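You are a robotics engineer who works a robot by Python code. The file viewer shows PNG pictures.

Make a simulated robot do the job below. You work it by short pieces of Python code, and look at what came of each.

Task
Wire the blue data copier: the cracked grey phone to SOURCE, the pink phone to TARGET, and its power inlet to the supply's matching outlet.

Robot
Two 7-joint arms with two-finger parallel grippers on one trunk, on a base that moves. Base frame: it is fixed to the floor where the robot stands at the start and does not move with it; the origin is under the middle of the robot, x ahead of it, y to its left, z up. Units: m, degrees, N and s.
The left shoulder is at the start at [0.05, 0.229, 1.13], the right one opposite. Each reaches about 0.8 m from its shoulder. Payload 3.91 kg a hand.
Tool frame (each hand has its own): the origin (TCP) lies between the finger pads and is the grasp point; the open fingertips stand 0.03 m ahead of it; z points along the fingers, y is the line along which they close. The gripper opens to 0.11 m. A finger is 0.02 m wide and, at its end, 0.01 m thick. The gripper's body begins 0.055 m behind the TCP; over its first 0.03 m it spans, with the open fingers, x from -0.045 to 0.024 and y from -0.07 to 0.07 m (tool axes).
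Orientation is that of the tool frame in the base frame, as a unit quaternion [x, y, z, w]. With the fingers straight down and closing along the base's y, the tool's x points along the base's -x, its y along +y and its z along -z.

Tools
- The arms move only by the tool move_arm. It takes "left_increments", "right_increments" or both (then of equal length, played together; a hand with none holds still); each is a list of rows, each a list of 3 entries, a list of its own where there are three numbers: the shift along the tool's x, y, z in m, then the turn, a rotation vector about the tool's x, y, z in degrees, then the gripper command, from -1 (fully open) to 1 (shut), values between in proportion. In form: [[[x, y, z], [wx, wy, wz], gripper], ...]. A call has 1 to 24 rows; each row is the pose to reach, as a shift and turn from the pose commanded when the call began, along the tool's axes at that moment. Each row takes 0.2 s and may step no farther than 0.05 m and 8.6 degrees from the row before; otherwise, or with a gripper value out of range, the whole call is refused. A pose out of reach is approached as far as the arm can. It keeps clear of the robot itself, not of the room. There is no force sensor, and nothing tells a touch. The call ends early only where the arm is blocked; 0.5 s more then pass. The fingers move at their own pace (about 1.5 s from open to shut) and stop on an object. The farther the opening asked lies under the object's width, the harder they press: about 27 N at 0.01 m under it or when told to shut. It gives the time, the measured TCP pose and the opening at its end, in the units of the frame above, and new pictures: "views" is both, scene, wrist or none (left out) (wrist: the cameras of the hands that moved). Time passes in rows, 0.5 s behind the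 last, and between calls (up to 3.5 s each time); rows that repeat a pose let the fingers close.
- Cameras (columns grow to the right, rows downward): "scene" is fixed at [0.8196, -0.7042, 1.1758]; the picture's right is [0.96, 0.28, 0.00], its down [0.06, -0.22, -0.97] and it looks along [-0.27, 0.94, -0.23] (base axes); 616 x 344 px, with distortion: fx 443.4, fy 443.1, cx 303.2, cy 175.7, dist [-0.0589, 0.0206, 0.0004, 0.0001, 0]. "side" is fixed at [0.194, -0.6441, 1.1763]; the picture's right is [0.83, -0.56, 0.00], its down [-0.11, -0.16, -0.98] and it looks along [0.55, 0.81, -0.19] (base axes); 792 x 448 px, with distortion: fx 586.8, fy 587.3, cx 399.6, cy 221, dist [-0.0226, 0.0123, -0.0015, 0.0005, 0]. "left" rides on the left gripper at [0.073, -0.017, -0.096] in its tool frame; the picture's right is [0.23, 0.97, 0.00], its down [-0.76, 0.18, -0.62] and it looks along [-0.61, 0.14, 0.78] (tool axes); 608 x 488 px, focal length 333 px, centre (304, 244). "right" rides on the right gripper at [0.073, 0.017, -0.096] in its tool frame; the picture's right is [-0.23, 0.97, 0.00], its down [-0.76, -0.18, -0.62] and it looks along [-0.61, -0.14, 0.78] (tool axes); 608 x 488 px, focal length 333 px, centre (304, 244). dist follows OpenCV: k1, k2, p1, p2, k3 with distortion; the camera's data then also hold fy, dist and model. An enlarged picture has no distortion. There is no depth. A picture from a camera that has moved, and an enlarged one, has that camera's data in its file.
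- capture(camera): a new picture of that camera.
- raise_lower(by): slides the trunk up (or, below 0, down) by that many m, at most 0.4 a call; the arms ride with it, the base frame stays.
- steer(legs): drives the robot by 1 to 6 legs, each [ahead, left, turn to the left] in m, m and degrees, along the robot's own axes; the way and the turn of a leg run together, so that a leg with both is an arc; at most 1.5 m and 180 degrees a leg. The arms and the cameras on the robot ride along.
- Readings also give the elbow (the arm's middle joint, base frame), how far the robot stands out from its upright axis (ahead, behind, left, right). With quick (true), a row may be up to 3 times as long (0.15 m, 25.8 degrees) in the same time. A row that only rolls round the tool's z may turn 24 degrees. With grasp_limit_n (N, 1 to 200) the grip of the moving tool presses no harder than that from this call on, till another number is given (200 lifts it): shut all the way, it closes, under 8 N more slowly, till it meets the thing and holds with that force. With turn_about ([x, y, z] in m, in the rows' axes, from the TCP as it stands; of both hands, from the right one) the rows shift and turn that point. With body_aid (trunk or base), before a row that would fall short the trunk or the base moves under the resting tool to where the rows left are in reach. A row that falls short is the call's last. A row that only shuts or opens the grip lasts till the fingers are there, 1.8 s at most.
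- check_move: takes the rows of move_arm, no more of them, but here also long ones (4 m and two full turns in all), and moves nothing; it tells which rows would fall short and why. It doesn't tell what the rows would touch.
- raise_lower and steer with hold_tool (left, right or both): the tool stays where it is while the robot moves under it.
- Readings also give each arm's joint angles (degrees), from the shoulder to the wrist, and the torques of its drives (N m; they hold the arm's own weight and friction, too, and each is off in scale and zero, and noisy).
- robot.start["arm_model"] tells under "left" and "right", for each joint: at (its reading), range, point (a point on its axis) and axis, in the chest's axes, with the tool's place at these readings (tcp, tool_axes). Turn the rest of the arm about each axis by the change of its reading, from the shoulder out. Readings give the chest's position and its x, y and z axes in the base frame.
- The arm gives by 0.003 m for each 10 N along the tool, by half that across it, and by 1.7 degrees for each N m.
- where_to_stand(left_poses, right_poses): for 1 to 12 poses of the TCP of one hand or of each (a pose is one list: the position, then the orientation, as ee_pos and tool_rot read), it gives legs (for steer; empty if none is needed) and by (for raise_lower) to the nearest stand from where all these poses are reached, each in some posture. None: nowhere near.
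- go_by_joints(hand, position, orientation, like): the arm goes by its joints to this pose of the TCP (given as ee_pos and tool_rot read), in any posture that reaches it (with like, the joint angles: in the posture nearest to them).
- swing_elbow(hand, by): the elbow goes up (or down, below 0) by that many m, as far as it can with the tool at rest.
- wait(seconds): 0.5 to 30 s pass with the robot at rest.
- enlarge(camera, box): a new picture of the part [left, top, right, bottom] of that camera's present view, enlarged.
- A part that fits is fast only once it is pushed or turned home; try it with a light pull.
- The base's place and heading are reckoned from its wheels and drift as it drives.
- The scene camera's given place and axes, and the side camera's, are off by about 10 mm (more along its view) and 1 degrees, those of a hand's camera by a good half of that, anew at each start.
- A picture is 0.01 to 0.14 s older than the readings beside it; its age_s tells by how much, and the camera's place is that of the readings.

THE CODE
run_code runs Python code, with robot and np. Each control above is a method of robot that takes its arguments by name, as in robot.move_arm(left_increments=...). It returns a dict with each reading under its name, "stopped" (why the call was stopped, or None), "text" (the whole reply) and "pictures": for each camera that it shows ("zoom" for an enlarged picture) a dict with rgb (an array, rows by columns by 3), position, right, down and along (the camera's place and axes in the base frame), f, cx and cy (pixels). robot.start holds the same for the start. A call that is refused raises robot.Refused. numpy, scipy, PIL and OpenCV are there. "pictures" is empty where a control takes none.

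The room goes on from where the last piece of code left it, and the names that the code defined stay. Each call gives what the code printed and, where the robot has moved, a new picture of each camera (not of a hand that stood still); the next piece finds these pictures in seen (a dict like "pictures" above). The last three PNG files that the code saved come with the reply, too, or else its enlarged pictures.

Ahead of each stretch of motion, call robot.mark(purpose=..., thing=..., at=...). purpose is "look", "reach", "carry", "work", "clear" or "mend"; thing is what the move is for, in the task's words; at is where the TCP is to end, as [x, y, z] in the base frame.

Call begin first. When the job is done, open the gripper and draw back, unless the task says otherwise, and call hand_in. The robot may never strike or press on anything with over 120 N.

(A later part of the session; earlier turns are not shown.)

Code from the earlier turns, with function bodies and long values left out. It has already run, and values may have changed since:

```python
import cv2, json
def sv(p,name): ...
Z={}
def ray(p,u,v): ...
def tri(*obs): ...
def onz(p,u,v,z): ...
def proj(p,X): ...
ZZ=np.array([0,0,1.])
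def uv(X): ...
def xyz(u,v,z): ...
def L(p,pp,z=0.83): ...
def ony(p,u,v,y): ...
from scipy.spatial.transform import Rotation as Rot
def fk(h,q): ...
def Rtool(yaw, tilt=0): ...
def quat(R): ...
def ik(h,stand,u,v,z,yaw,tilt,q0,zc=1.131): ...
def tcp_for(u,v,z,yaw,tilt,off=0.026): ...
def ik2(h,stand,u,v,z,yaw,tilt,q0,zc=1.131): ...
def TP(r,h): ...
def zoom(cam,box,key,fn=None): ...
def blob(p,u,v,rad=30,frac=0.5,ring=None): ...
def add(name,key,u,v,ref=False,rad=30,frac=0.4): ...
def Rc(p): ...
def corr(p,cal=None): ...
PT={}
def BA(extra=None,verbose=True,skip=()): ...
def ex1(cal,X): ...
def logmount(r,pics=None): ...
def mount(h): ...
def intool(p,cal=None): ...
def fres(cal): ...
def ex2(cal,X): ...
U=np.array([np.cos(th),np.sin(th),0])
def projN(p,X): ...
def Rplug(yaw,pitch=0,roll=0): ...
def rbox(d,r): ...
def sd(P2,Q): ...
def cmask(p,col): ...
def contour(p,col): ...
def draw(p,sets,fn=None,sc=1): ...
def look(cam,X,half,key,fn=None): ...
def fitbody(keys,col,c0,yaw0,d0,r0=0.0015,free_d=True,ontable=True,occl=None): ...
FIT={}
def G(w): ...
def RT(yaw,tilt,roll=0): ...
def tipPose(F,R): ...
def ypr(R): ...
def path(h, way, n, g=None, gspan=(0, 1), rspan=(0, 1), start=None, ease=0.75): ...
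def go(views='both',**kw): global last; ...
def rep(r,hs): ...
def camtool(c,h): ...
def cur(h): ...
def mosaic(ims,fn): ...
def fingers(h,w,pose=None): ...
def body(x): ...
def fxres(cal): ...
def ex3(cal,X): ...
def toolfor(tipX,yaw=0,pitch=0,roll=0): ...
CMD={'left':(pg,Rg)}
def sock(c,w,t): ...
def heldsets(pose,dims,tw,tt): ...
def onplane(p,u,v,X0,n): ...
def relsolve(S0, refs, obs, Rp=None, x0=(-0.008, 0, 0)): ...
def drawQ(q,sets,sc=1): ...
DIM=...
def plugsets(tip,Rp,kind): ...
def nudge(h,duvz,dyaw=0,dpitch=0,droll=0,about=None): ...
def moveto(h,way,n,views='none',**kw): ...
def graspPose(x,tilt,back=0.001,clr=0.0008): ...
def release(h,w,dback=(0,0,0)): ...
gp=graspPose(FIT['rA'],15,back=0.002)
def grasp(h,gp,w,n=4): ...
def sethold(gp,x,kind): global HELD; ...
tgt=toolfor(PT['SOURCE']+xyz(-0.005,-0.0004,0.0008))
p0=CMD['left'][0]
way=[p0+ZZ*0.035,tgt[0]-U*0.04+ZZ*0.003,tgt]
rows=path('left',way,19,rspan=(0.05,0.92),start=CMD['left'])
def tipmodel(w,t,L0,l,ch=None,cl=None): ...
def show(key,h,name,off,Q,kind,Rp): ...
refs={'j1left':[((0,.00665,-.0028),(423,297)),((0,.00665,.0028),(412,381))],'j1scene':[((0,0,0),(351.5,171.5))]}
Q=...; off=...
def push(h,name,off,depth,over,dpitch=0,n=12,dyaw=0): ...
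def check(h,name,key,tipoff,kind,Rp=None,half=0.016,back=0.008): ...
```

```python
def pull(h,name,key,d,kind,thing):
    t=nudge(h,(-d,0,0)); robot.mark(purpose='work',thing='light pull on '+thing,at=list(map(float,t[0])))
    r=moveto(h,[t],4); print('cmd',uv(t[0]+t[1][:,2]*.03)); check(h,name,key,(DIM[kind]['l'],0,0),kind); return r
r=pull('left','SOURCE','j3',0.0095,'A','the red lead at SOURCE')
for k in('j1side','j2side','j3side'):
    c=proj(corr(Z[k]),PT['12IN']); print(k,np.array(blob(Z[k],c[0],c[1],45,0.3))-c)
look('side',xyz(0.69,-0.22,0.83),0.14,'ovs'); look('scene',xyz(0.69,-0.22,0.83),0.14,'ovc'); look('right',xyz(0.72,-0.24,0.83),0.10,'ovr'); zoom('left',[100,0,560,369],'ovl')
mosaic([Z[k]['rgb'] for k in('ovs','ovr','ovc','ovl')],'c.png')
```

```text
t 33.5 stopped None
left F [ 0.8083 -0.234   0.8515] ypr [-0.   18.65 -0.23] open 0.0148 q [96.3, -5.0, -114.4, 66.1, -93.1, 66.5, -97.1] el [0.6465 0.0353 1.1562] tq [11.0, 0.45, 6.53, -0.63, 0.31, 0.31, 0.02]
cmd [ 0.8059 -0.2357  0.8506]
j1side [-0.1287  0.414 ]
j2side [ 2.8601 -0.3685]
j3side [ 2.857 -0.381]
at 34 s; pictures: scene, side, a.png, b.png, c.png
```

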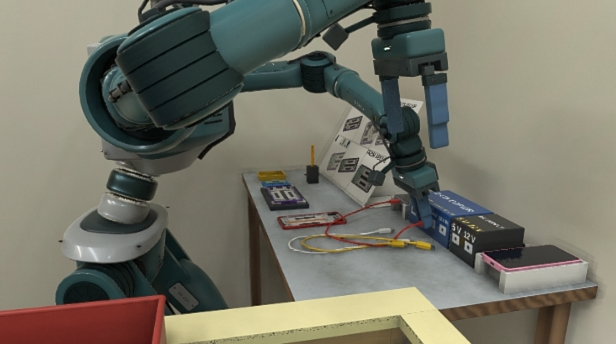

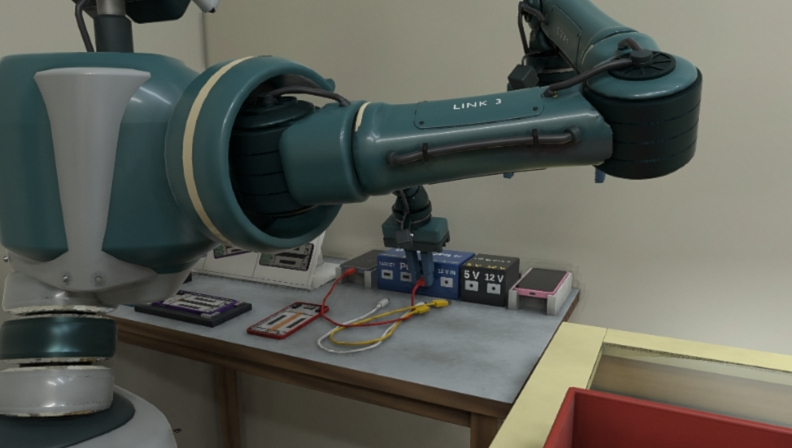

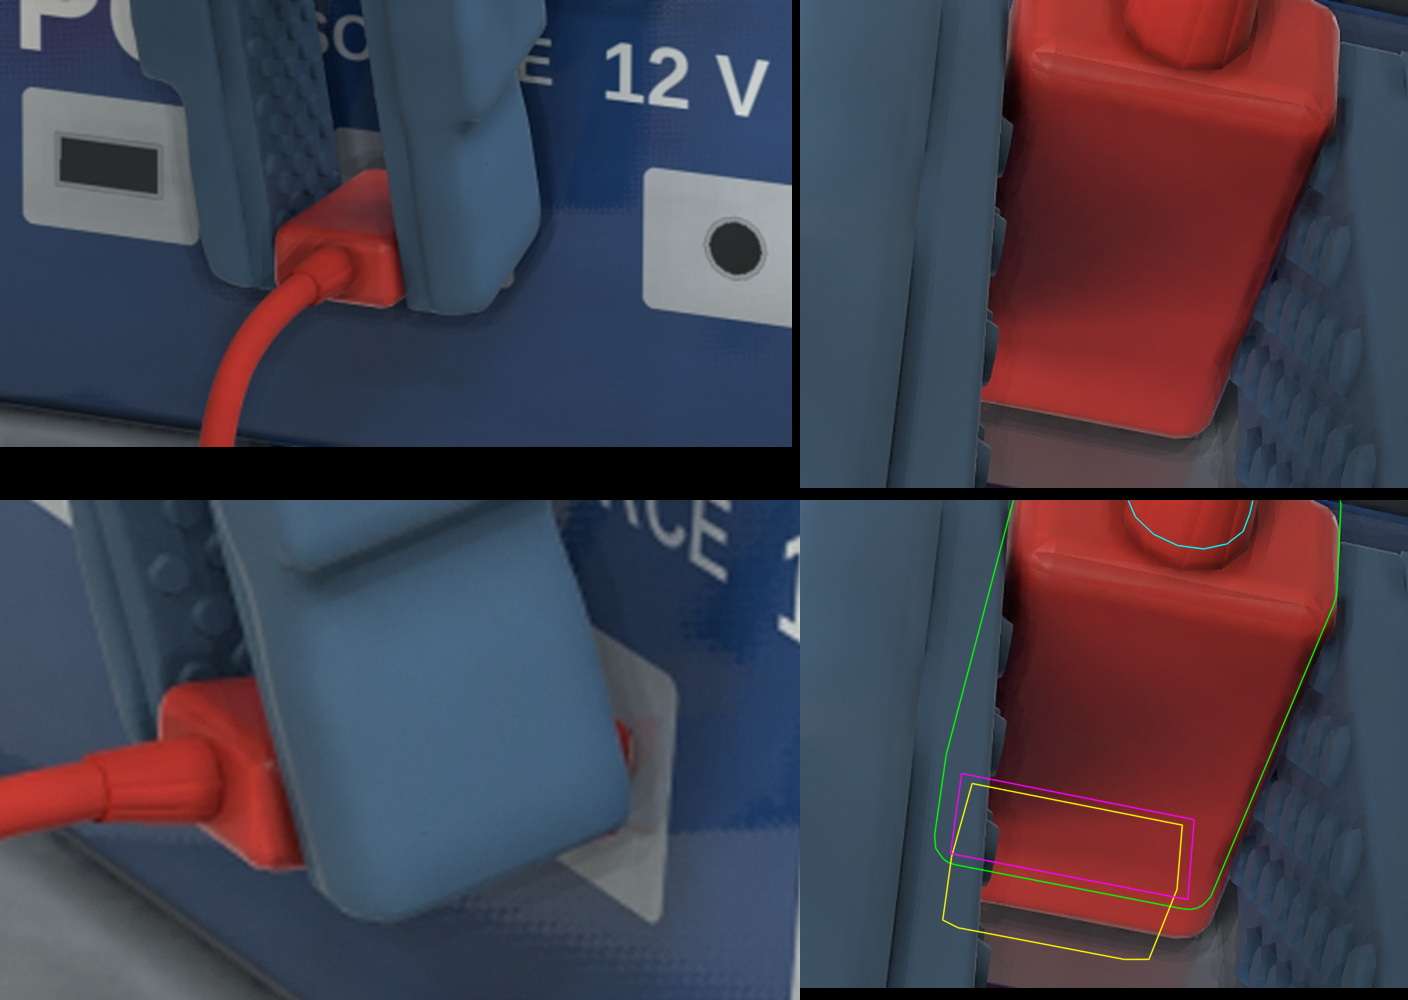

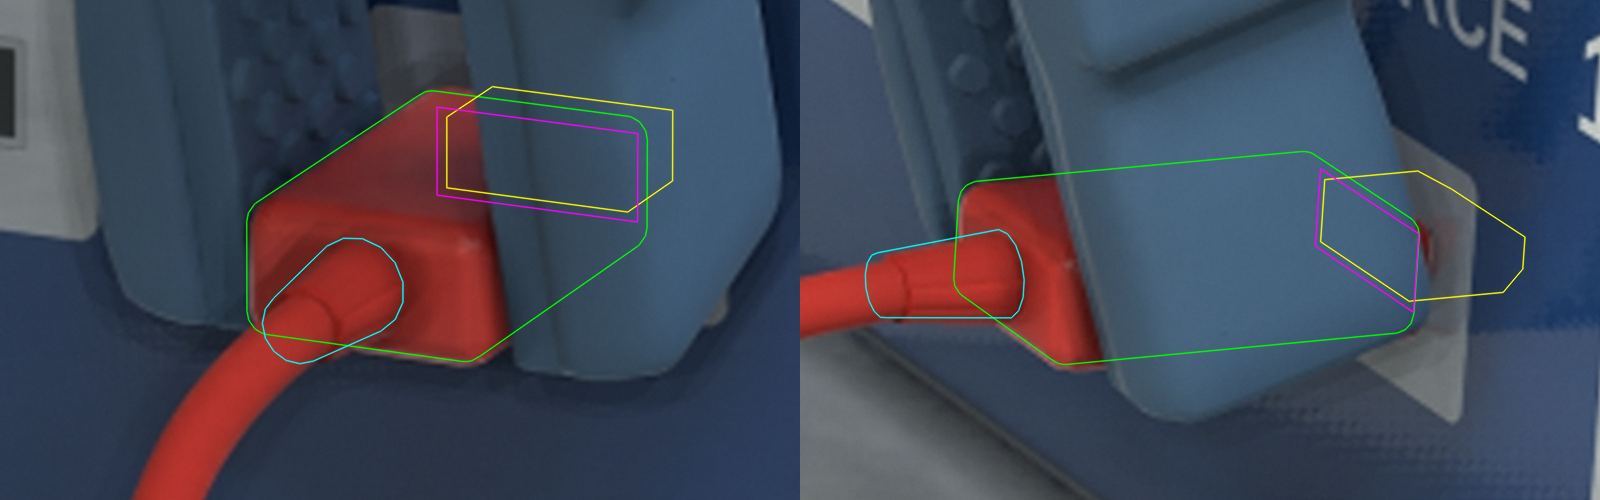

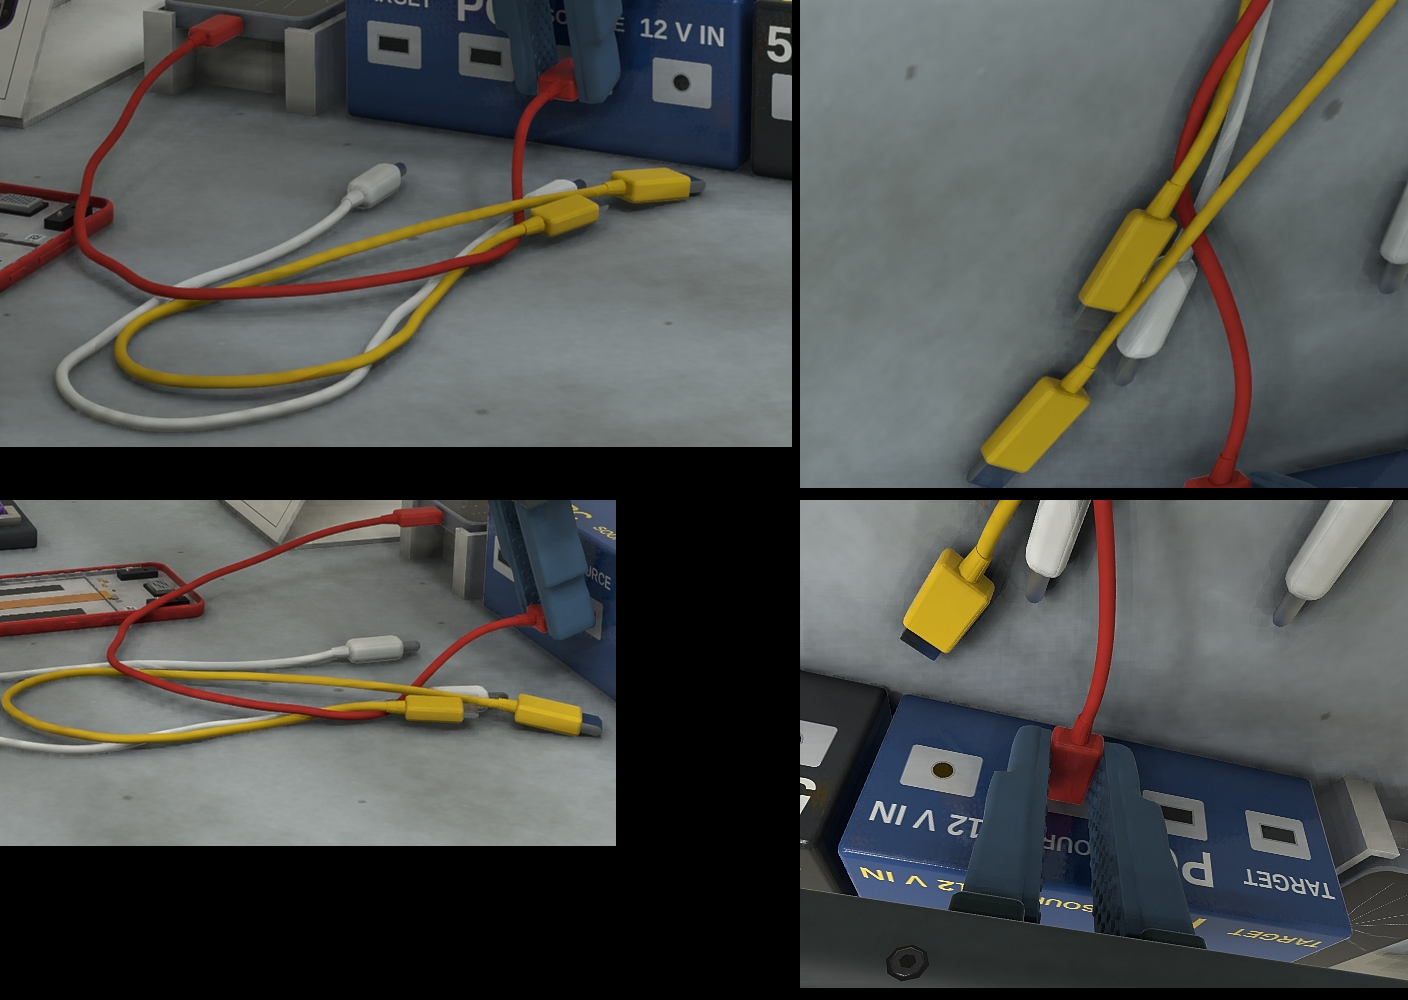

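```python
def find(pa,ua,va,pb,ub,vb): return tri((corr(Z[pa]),ua,va),(corr(Z[pb]),ub,vb))[0]
XA=find('ovs',652,184,'ovc',549,216); XC=find('ovs',565,215,'ovc',434,209); print(uv(XA),uv(XC))
ims=[]
for n,X,yaw,kind in [('yA',XA,-22,'A'),('yC',XC,-12,'C')]:
    ks=[]
    for cam in ('right','side','scene'): look(cam,X,0.035,n+'2'+cam); ks.append(n+'2'+cam)
    FIT[n],M=fitbody(ks,'y',X,yaw,np.array(DIM[kind]['d']),free_d=False)
    mosaic([draw(Z[k],[(M,(0,255,0),'hull')]) for k in ks],n+'.png')
def resock(n,cams=('side','scene'),rad=70):
    o=[]
    for cam in cams:
        p=look(cam,PT[n],0.02,'k'+n+cam); q=corr(p); c=proj(q,PT[n]); b=blob(p,c[0],c[1],rad,0.3); o.append((q,*b))
    X,e=tri(*o); print(n,uv(X),'moved',(uv(X)-uv(PT[n]))*1000,np.array(e)*1000); return X
XT=resock('TARGET',('side',) if False else ('side','scene'))
```

```text
[ 0.7802 -0.2812  0.8244] [ 0.7322 -0.2668  0.8263]
centre [ 0.7813 -0.2799  0.8238] ypr [-29.3  -7.5  -0.5] dims [27.  15.5  8.4  1.2] rms [0.24, 0.11, 0.26]
centre [ 0.7322 -0.2671  0.8278] ypr [-18.9  -2.9  27.1] dims [24.  12.   7.   0.2] rms [0.31, 0.39, 0.33]
TARGET [ 0.8217 -0.1522  0.8517] moved [-0.2261 -0.4305  0.1517] [0.0066 0.0066]
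at 34 s; pictures: yA.png, yC.png
```

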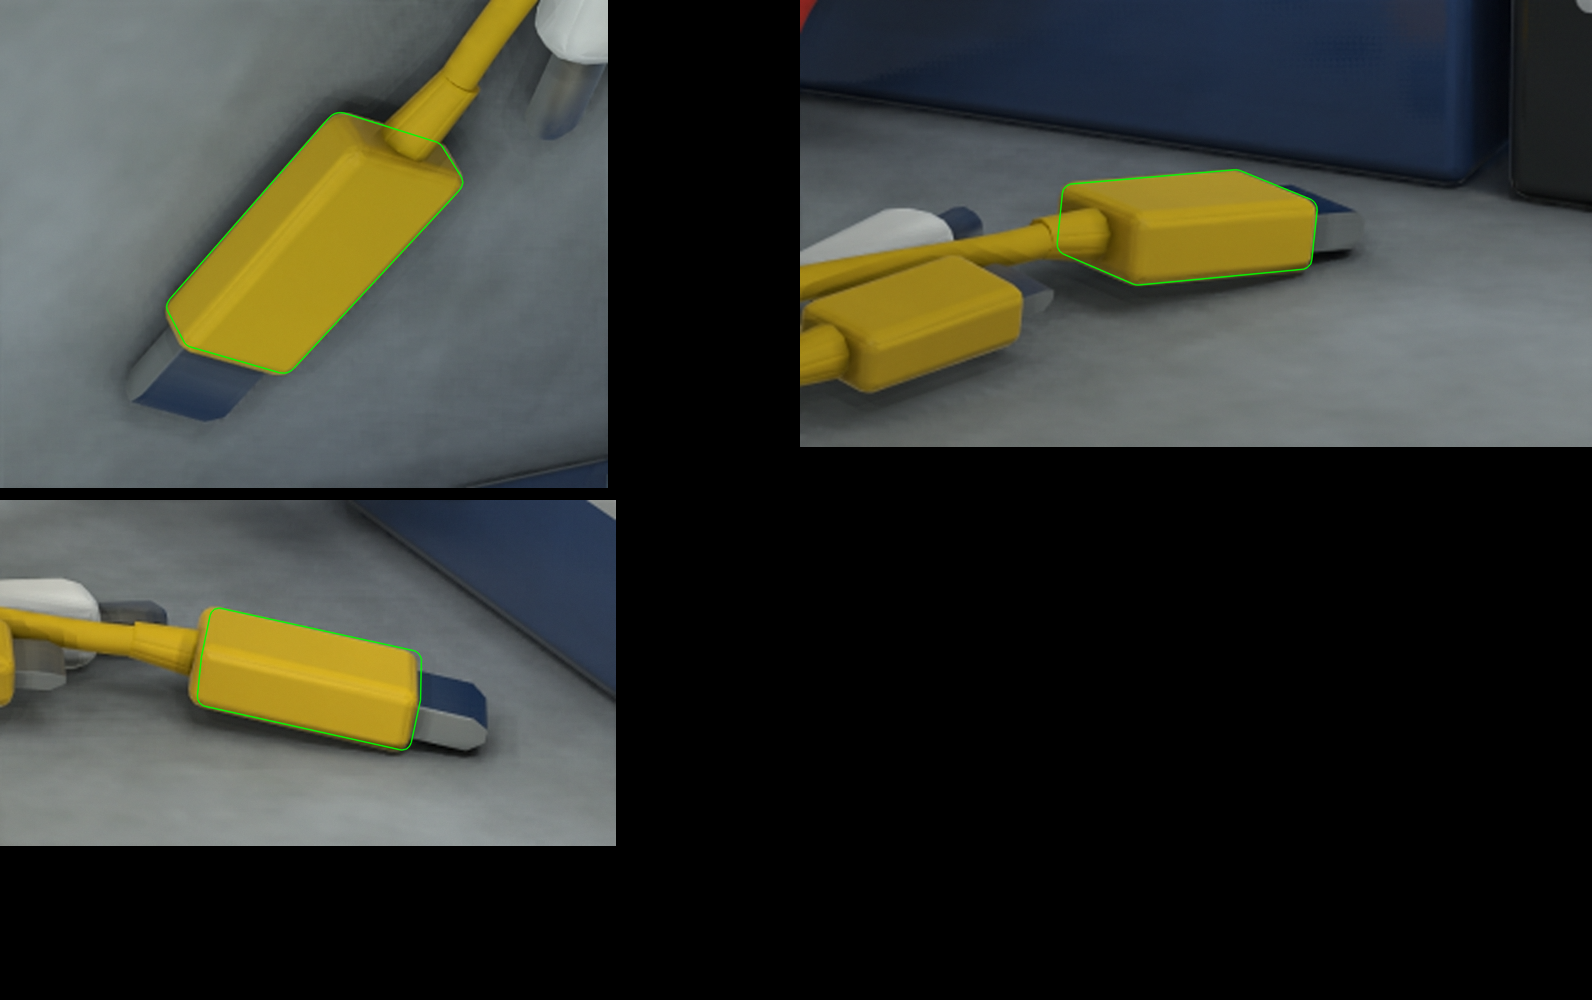

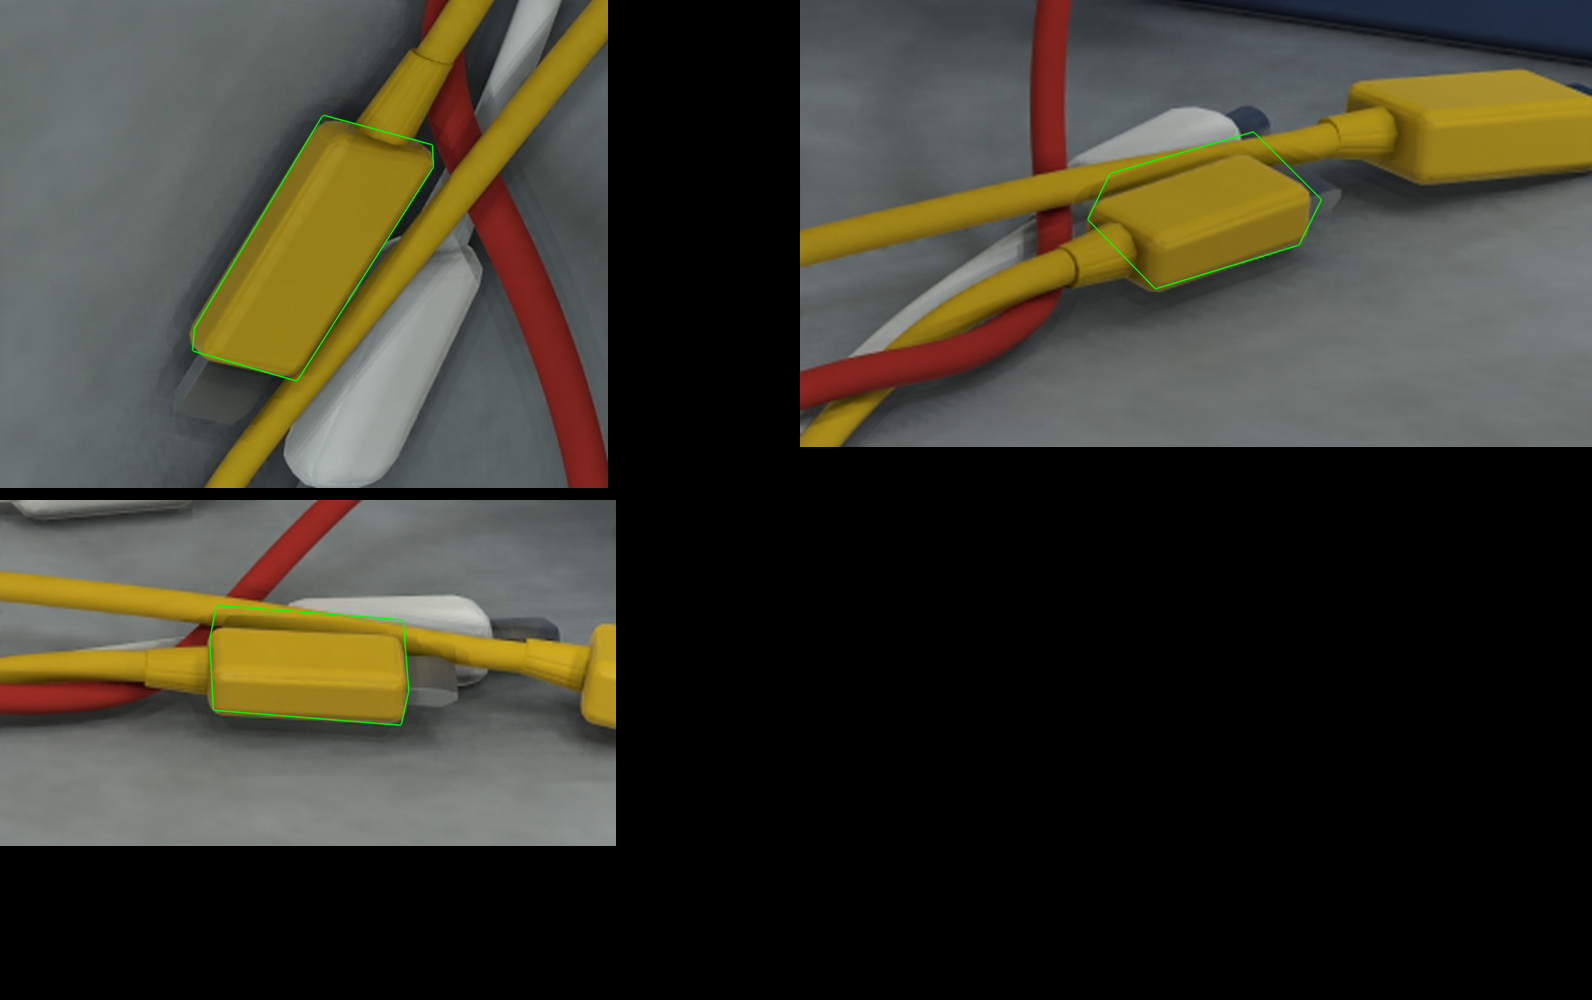

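```python
fg=fingers('left',0.0149,tgt)
sets=fg+heldsets(tgt,DIM['A']['d'],.012,.0045)
mosaic([draw(Z['j1side'],sets,sc=2)[300:800,200:1000],draw(Z['j1scene'],sets,sc=2)[150:650,0:800],draw(Z['h2side'],fingers('left',0.0149,gp)+heldsets(gp,DIM['A']['d'],.012,.0045),sc=2)[300:800,350:1150],draw(Z['h2scene'],fingers('left',0.0149,gp)+heldsets(gp,DIM['A']['d'],.012,.0045),sc=2)[150:650,200:1000]],'a.png')
```

```text
at 34 s; pictures: a.png
```

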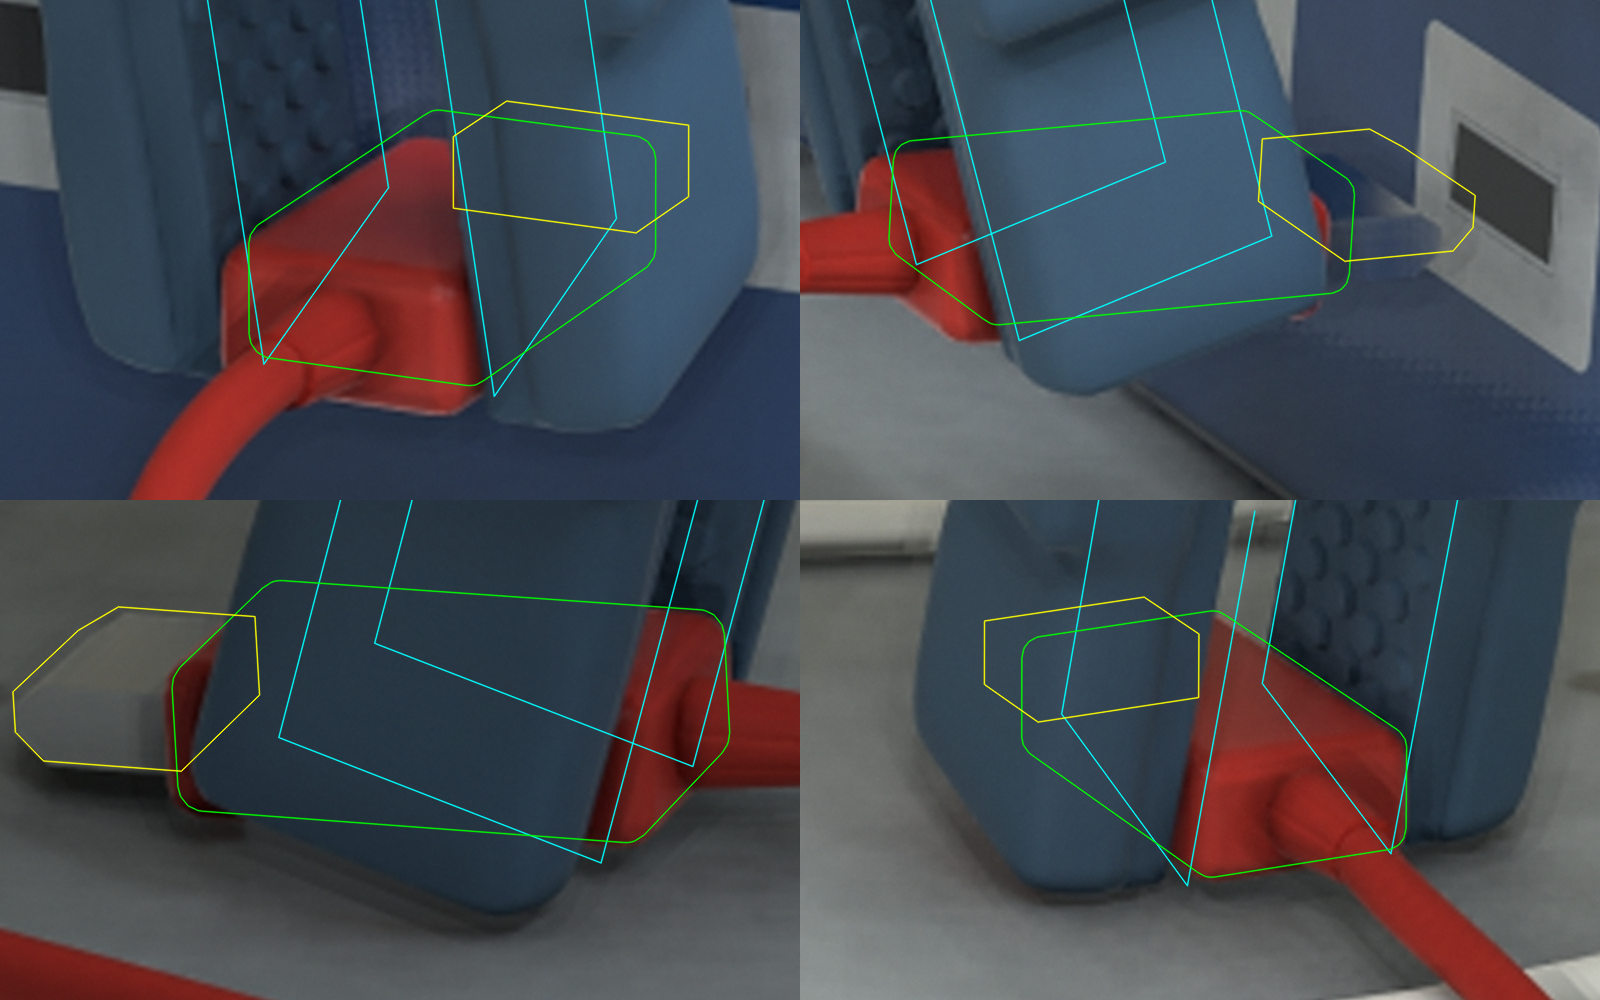

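```python
OFFL=xyz(-0.0013,0.0008,-0.0011)
gp0=graspPose(FIT['yA'],10,back=0.002,clr=0.001); gp=(gp0[0]-OFFL,gp0[1]); ax=Rplug(FIT['yA'][3])[:,0]
pre=(gp[0]+ZZ*0.016-ax*0.002,gp[1]); p0,R0=CMD['left']
robot.mark(purpose='clear',thing='large plug of the red lead in SOURCE',at=list(map(float,p0)))
release('left',0.026)
robot.mark(purpose='reach',thing='large plug of the yellow lead, for TARGET',at=list(map(float,gp[0])))
way=[p0+ZZ*0.034-U*0.008,np.r_[pre[0][:2],p0[2]+0.034],pre]
rows=path('left',way,11,rspan=(0.2,0.8),start=CMD['left']); print(np.array([uv(p0+R0@np.array(q[0])) for q in rows])); print(robot.check_move(left_increments=rows)['text'])
r=go(left=rows); CMD['left']=pre
for cam in ('left','side','scene'): look(cam,FIT['yA'][:3]+ZZ*0.01,0.04,'g3'+cam)
fg=fingers('left',0.026,(pre[0]+OFFL,pre[1]))
mosaic([draw(Z['g3'+c],[(body(FIT['yA']),(0,255,0),'hull')]+fg) for c in('side','left','scene')],'a.png')
```

```text
t 34.2 stopped None
left F [ 0.8055 -0.2334  0.8509] ypr [-0.21 18.91  0.33] open 0.0258 q [96.5, -5.1, -114.6, 66.5, -93.3, 66.8, -96.6] el [0.6477 0.0352 1.1577] tq [10.82, 0.01, 7.24, -2.29, -0.15, -0.03, -0.09]
[[ 0.7954 -0.2357  0.883 ]
 [ 0.7935 -0.2363  0.89  ]
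 [ 0.7907 -0.2383  0.899 ]
 [ 0.7868 -0.2436  0.9082]
 [ 0.7822 -0.2539  0.9129]
 [ 0.7783 -0.2653  0.9098]
 [ 0.776  -0.2719  0.8997]
 [ 0.7751 -0.2747  0.8887]
 [ 0.7747 -0.2758  0.8791]
 [ 0.7746 -0.2761  0.8718]
 [ 0.7746 -0.2762  0.8677]]
every row is in reach
t 36.8 stopped None
left F [ 0.7778 -0.2771  0.8396] ypr [-29.34  10.21   0.29] open 0.0258 q [91.0, -9.4, -108.7, 56.5, -86.3, 67.8, -133.7] el [0.6397 0.0134 1.1292] tq [10.96, -0.48, 6.45, -1.63, -0.1, -0.31, -0.08]
   by cam F [ 0.7771 -0.2769  0.837 ] [-29.42  10.23   0.23]
at 37 s; pictures: scene, left, side, a.png
```

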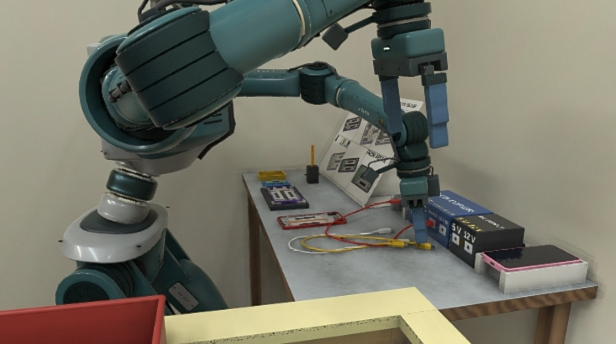

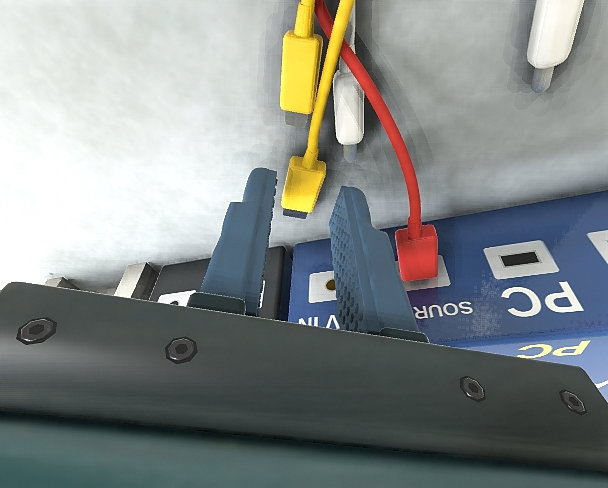

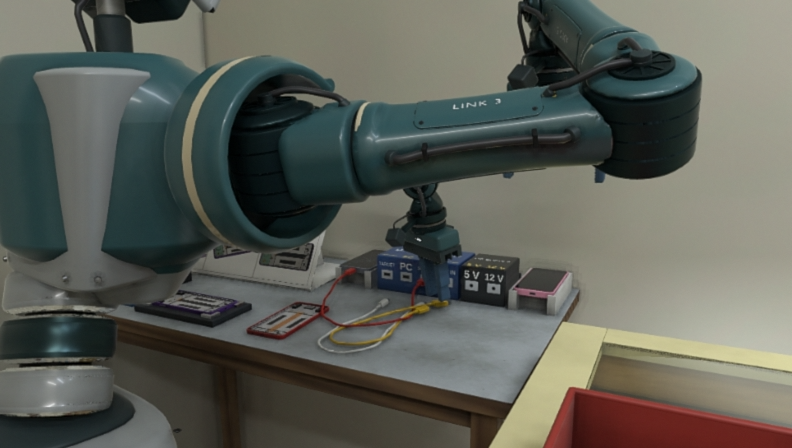

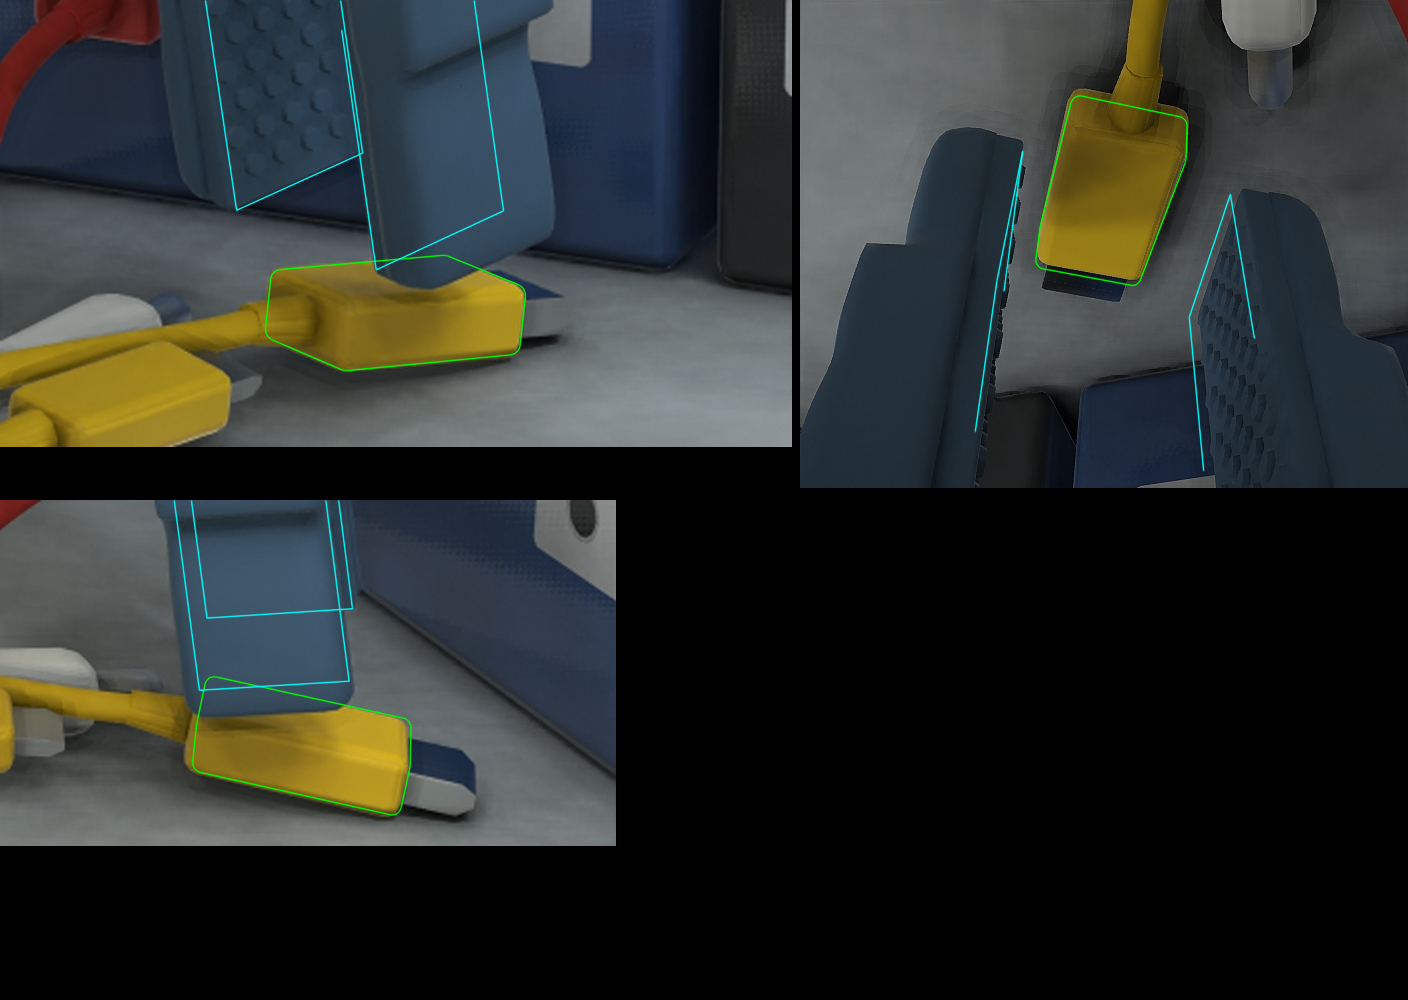

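```python
r=grasp('left',gp,0.026,3); sethold(gp0,FIT['yA'],'A')
for cam in ('left','side','scene'): look(cam,FIT['yA'][:3]+ZZ*0.003,0.03,'h3'+cam)
fg=fingers('left',r['left_opening'],gp0)
mosaic([draw(Z['h3'+c],heldsets(gp0,DIM['A']['d'],.012,.0045)+fg) for c in('side','left','scene')],'a.png')
```

```text
t 38.2 stopped None
left F [ 0.7798 -0.2797  0.8243] ypr [-29.32   9.87   0.17] open 0.0149 q [89.1, -10.3, -109.3, 54.2, -86.7, 67.0, -134.8] el [0.6366 0.01   1.1188] tq [11.6, -0.1, 6.26, -0.94, -0.12, -0.33, 0.02]
at 38 s; pictures: scene, left, side, a.png
```

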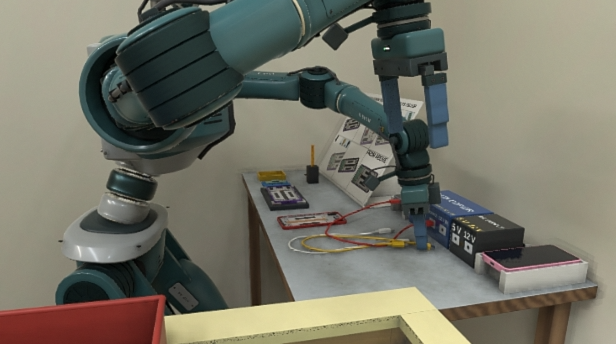

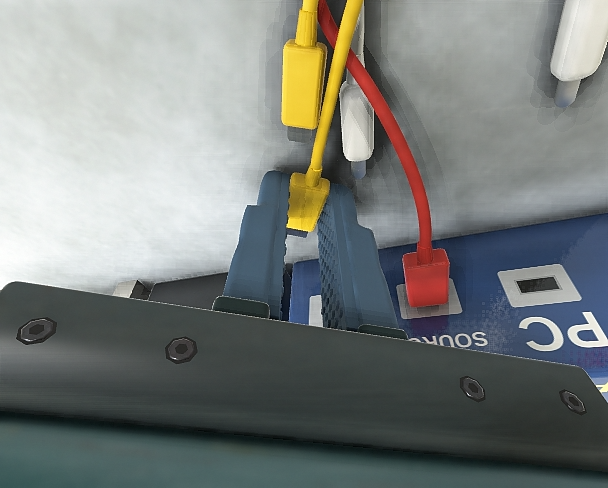

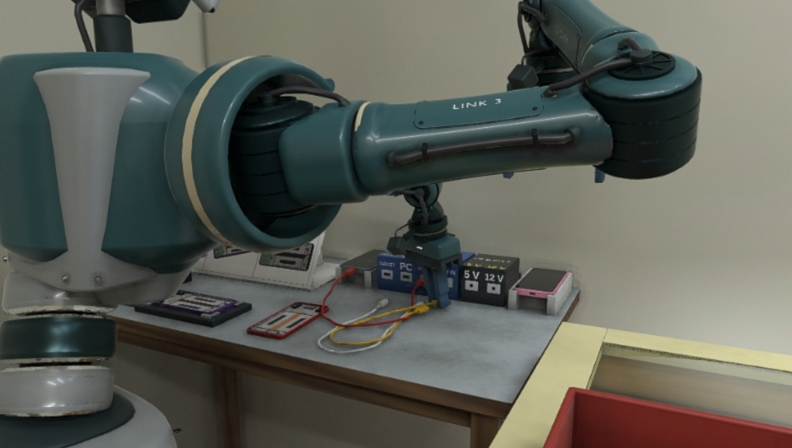

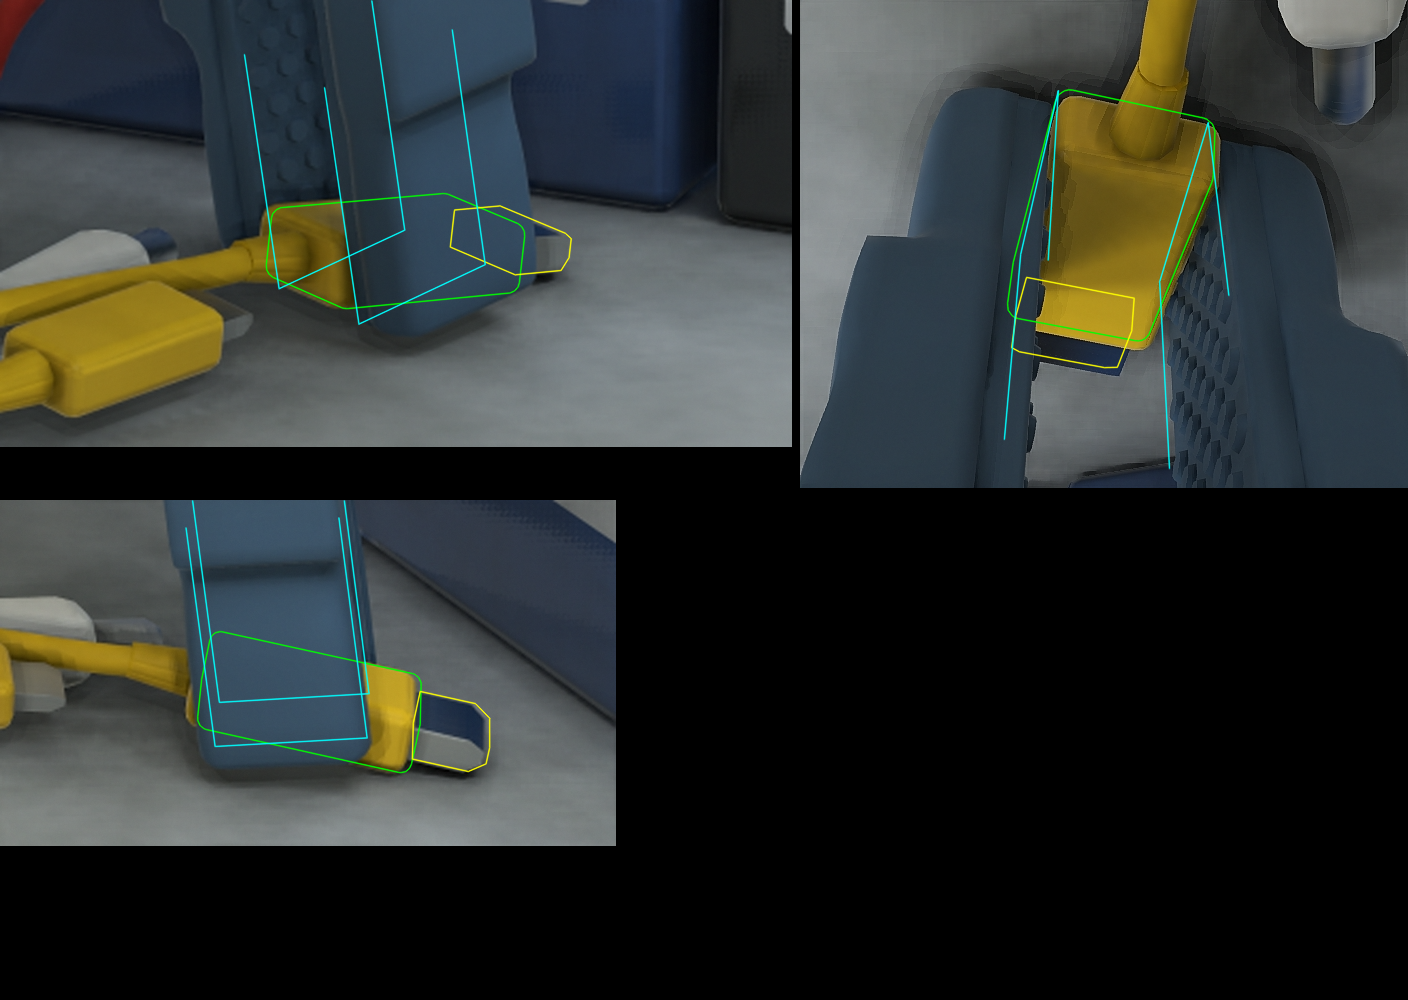

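```python
PT['TARGET']=XT
t0=toolfor(PT['TARGET']+xyz(-0.005,0,0.0003),yaw=0.4,pitch=0.7); tgt=(t0[0]-OFFL,t0[1]); p0,R0=CMD['left']
robot.mark(purpose='carry',thing='large plug of the yellow lead to TARGET',at=list(map(float,tgt[0])))
way=[xyz(0.768,-0.276,0.918),xyz(0.760,-0.21,0.922),xyz(0.762,-0.148,0.905),tgt[0]-U*0.016+ZZ*0.001,tgt]
rows=path('left',way,15,rspan=(0.15,0.8),start=CMD['left']); print(np.array([uv(p0+R0@np.array(q[0])) for q in rows])); print(robot.check_move(left_increments=rows)['text'])
r=go(left=rows); CMD['left']=tgt
check('left','TARGET','k1',(-0.005,0,0),'A')
```

```text
[[ 0.7756 -0.277   0.8573]
 [ 0.7744 -0.2764  0.8665]
 [ 0.7727 -0.2749  0.8788]
 [ 0.7706 -0.2715  0.8933]
 [ 0.7678 -0.2642  0.9083]
 [ 0.7649 -0.2497  0.9188]
 [ 0.7627 -0.2306  0.9204]
 [ 0.7613 -0.211   0.9194]
 [ 0.7608 -0.1919  0.9166]
 [ 0.7612 -0.174   0.912 ]
 [ 0.7623 -0.1584  0.9053]
 [ 0.7649 -0.1504  0.8937]
 [ 0.7707 -0.1524  0.8831]
 [ 0.779  -0.1531  0.8791]
 [ 0.7846 -0.1532  0.8783]]
every row is in reach
t 41.6 stopped None
left F [ 0.7938 -0.1534  0.8501] ypr [ 0.01 18.39  0.19] open 0.0148 q [100.5, 9.5, -117.2, 86.3, -97.1, 64.2, -91.0] el [0.6572 0.1142 1.1791] tq [10.71, 0.05, 7.79, -1.76, -0.38, -0.21, -0.01]
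   by cam F [ 0.7933 -0.1514  0.8491] [ 0.12 18.3   0.13]
at 42 s; pictures: scene, left, side, a.png, b.png
```

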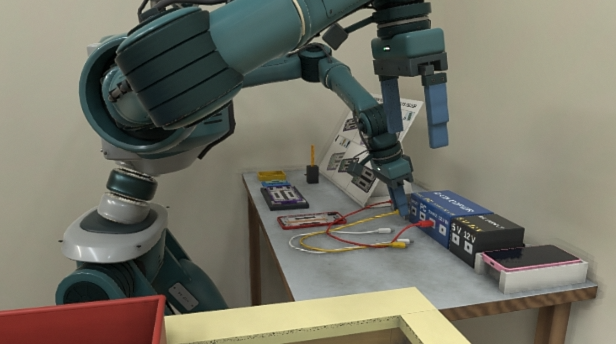

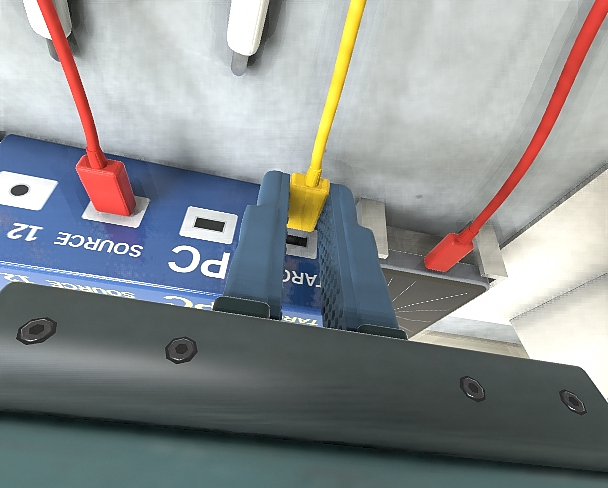

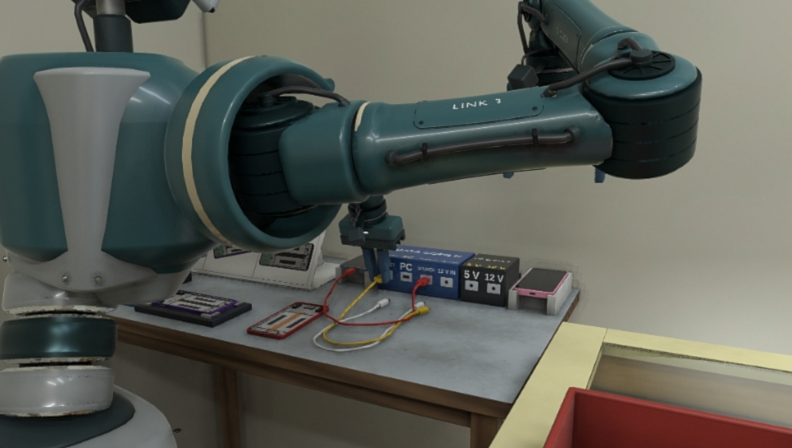

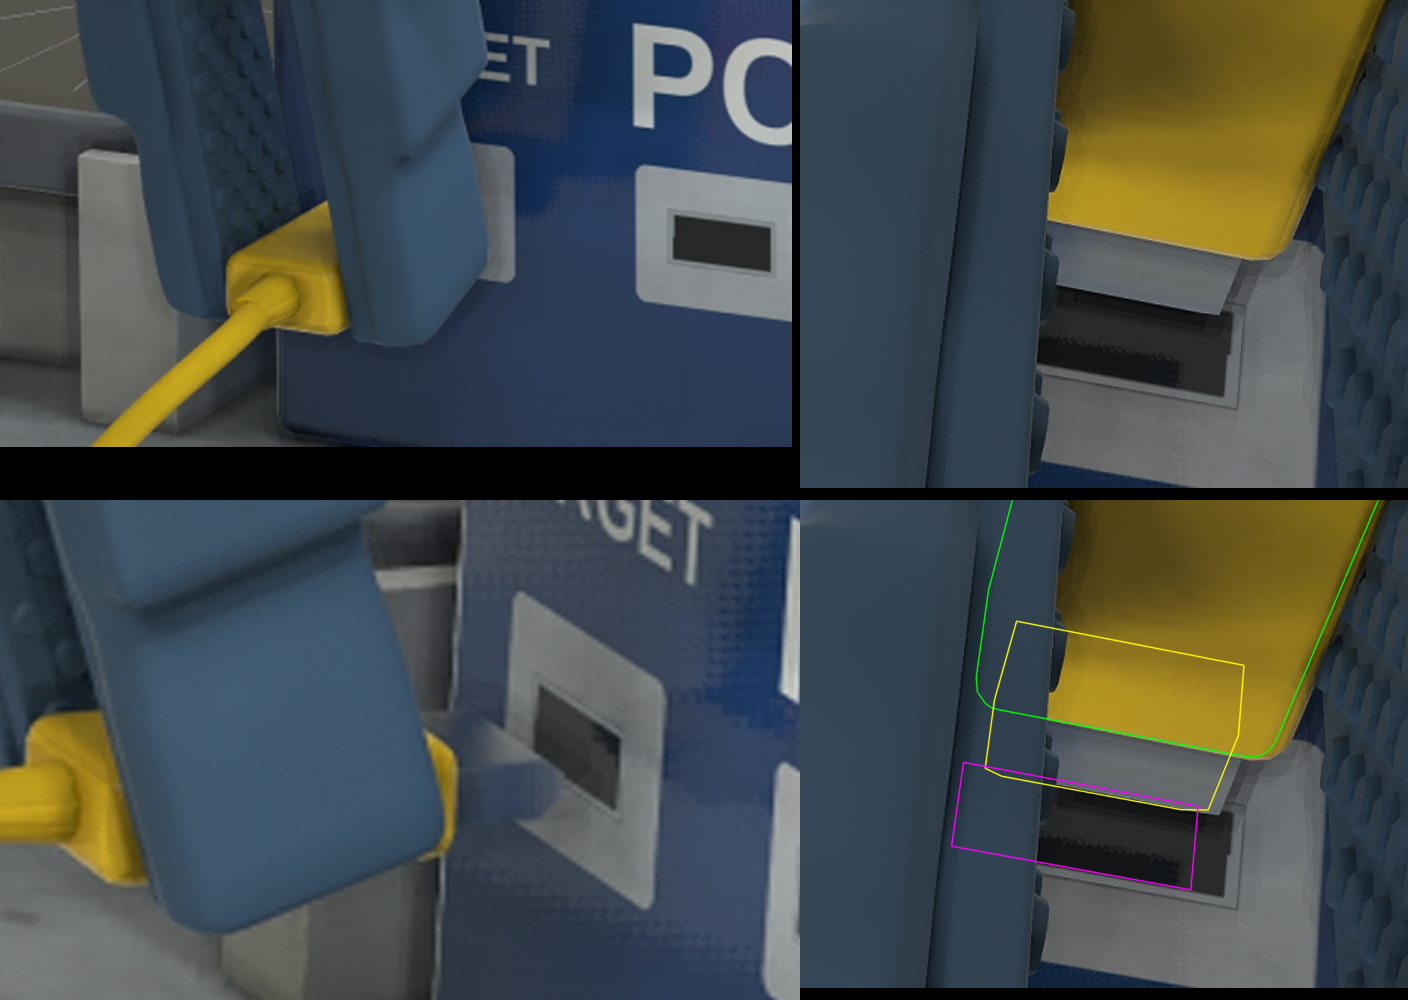

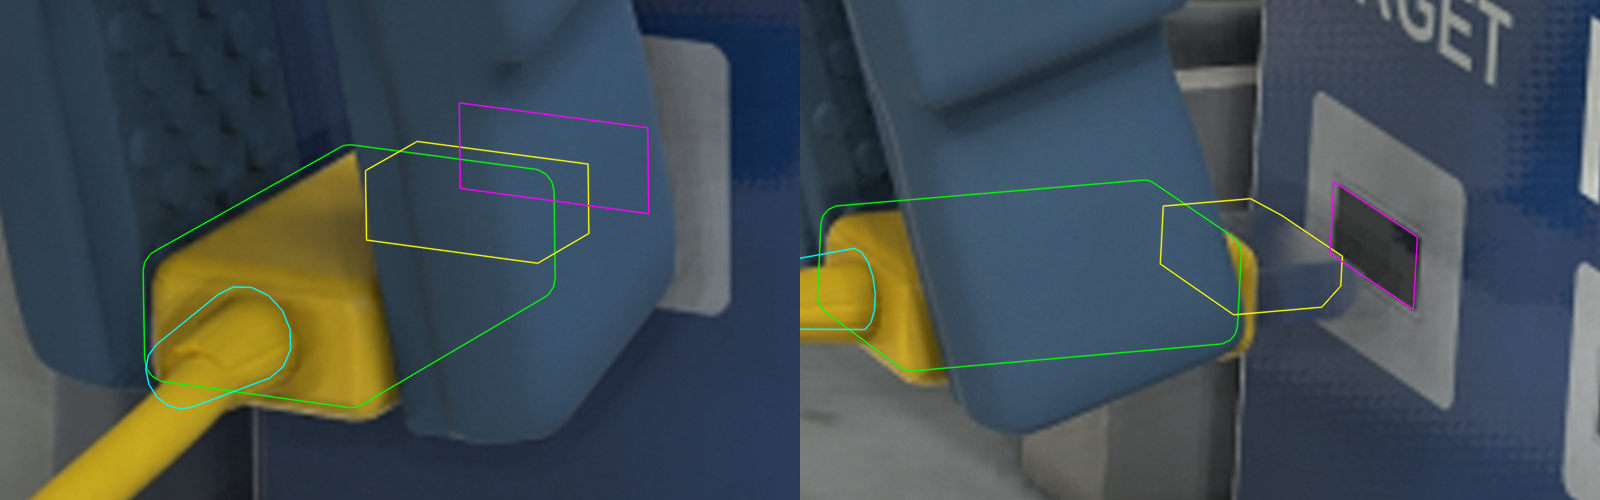

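```python
refs={'k1left':[((0,.00665,-.0028),(433,313)),((0,.00665,.0028),(424,396))],'k1scene':[((0,0,0),(363.5,173.5))]}
off,Q=relsolve(PT['TARGET'],refs,[('k1left',(-.002,.006,.00225),(419,314)),('k1scene',(-.002,-.006,.00225),(344.5,180.5))],Rplug(0,0))
show('k1','left','TARGET',off,Q,'A',Rplug(0,0))
```

```text
k1left shift mm [1.9  0.38]
k1scene shift mm [0.34 0.21]
tip - socket (u,v,z) mm [-4.7  -1.26 -0.28] res [ 0.03 -0.16  0.09 -0.13]
at 42 s; pictures: a.png
```

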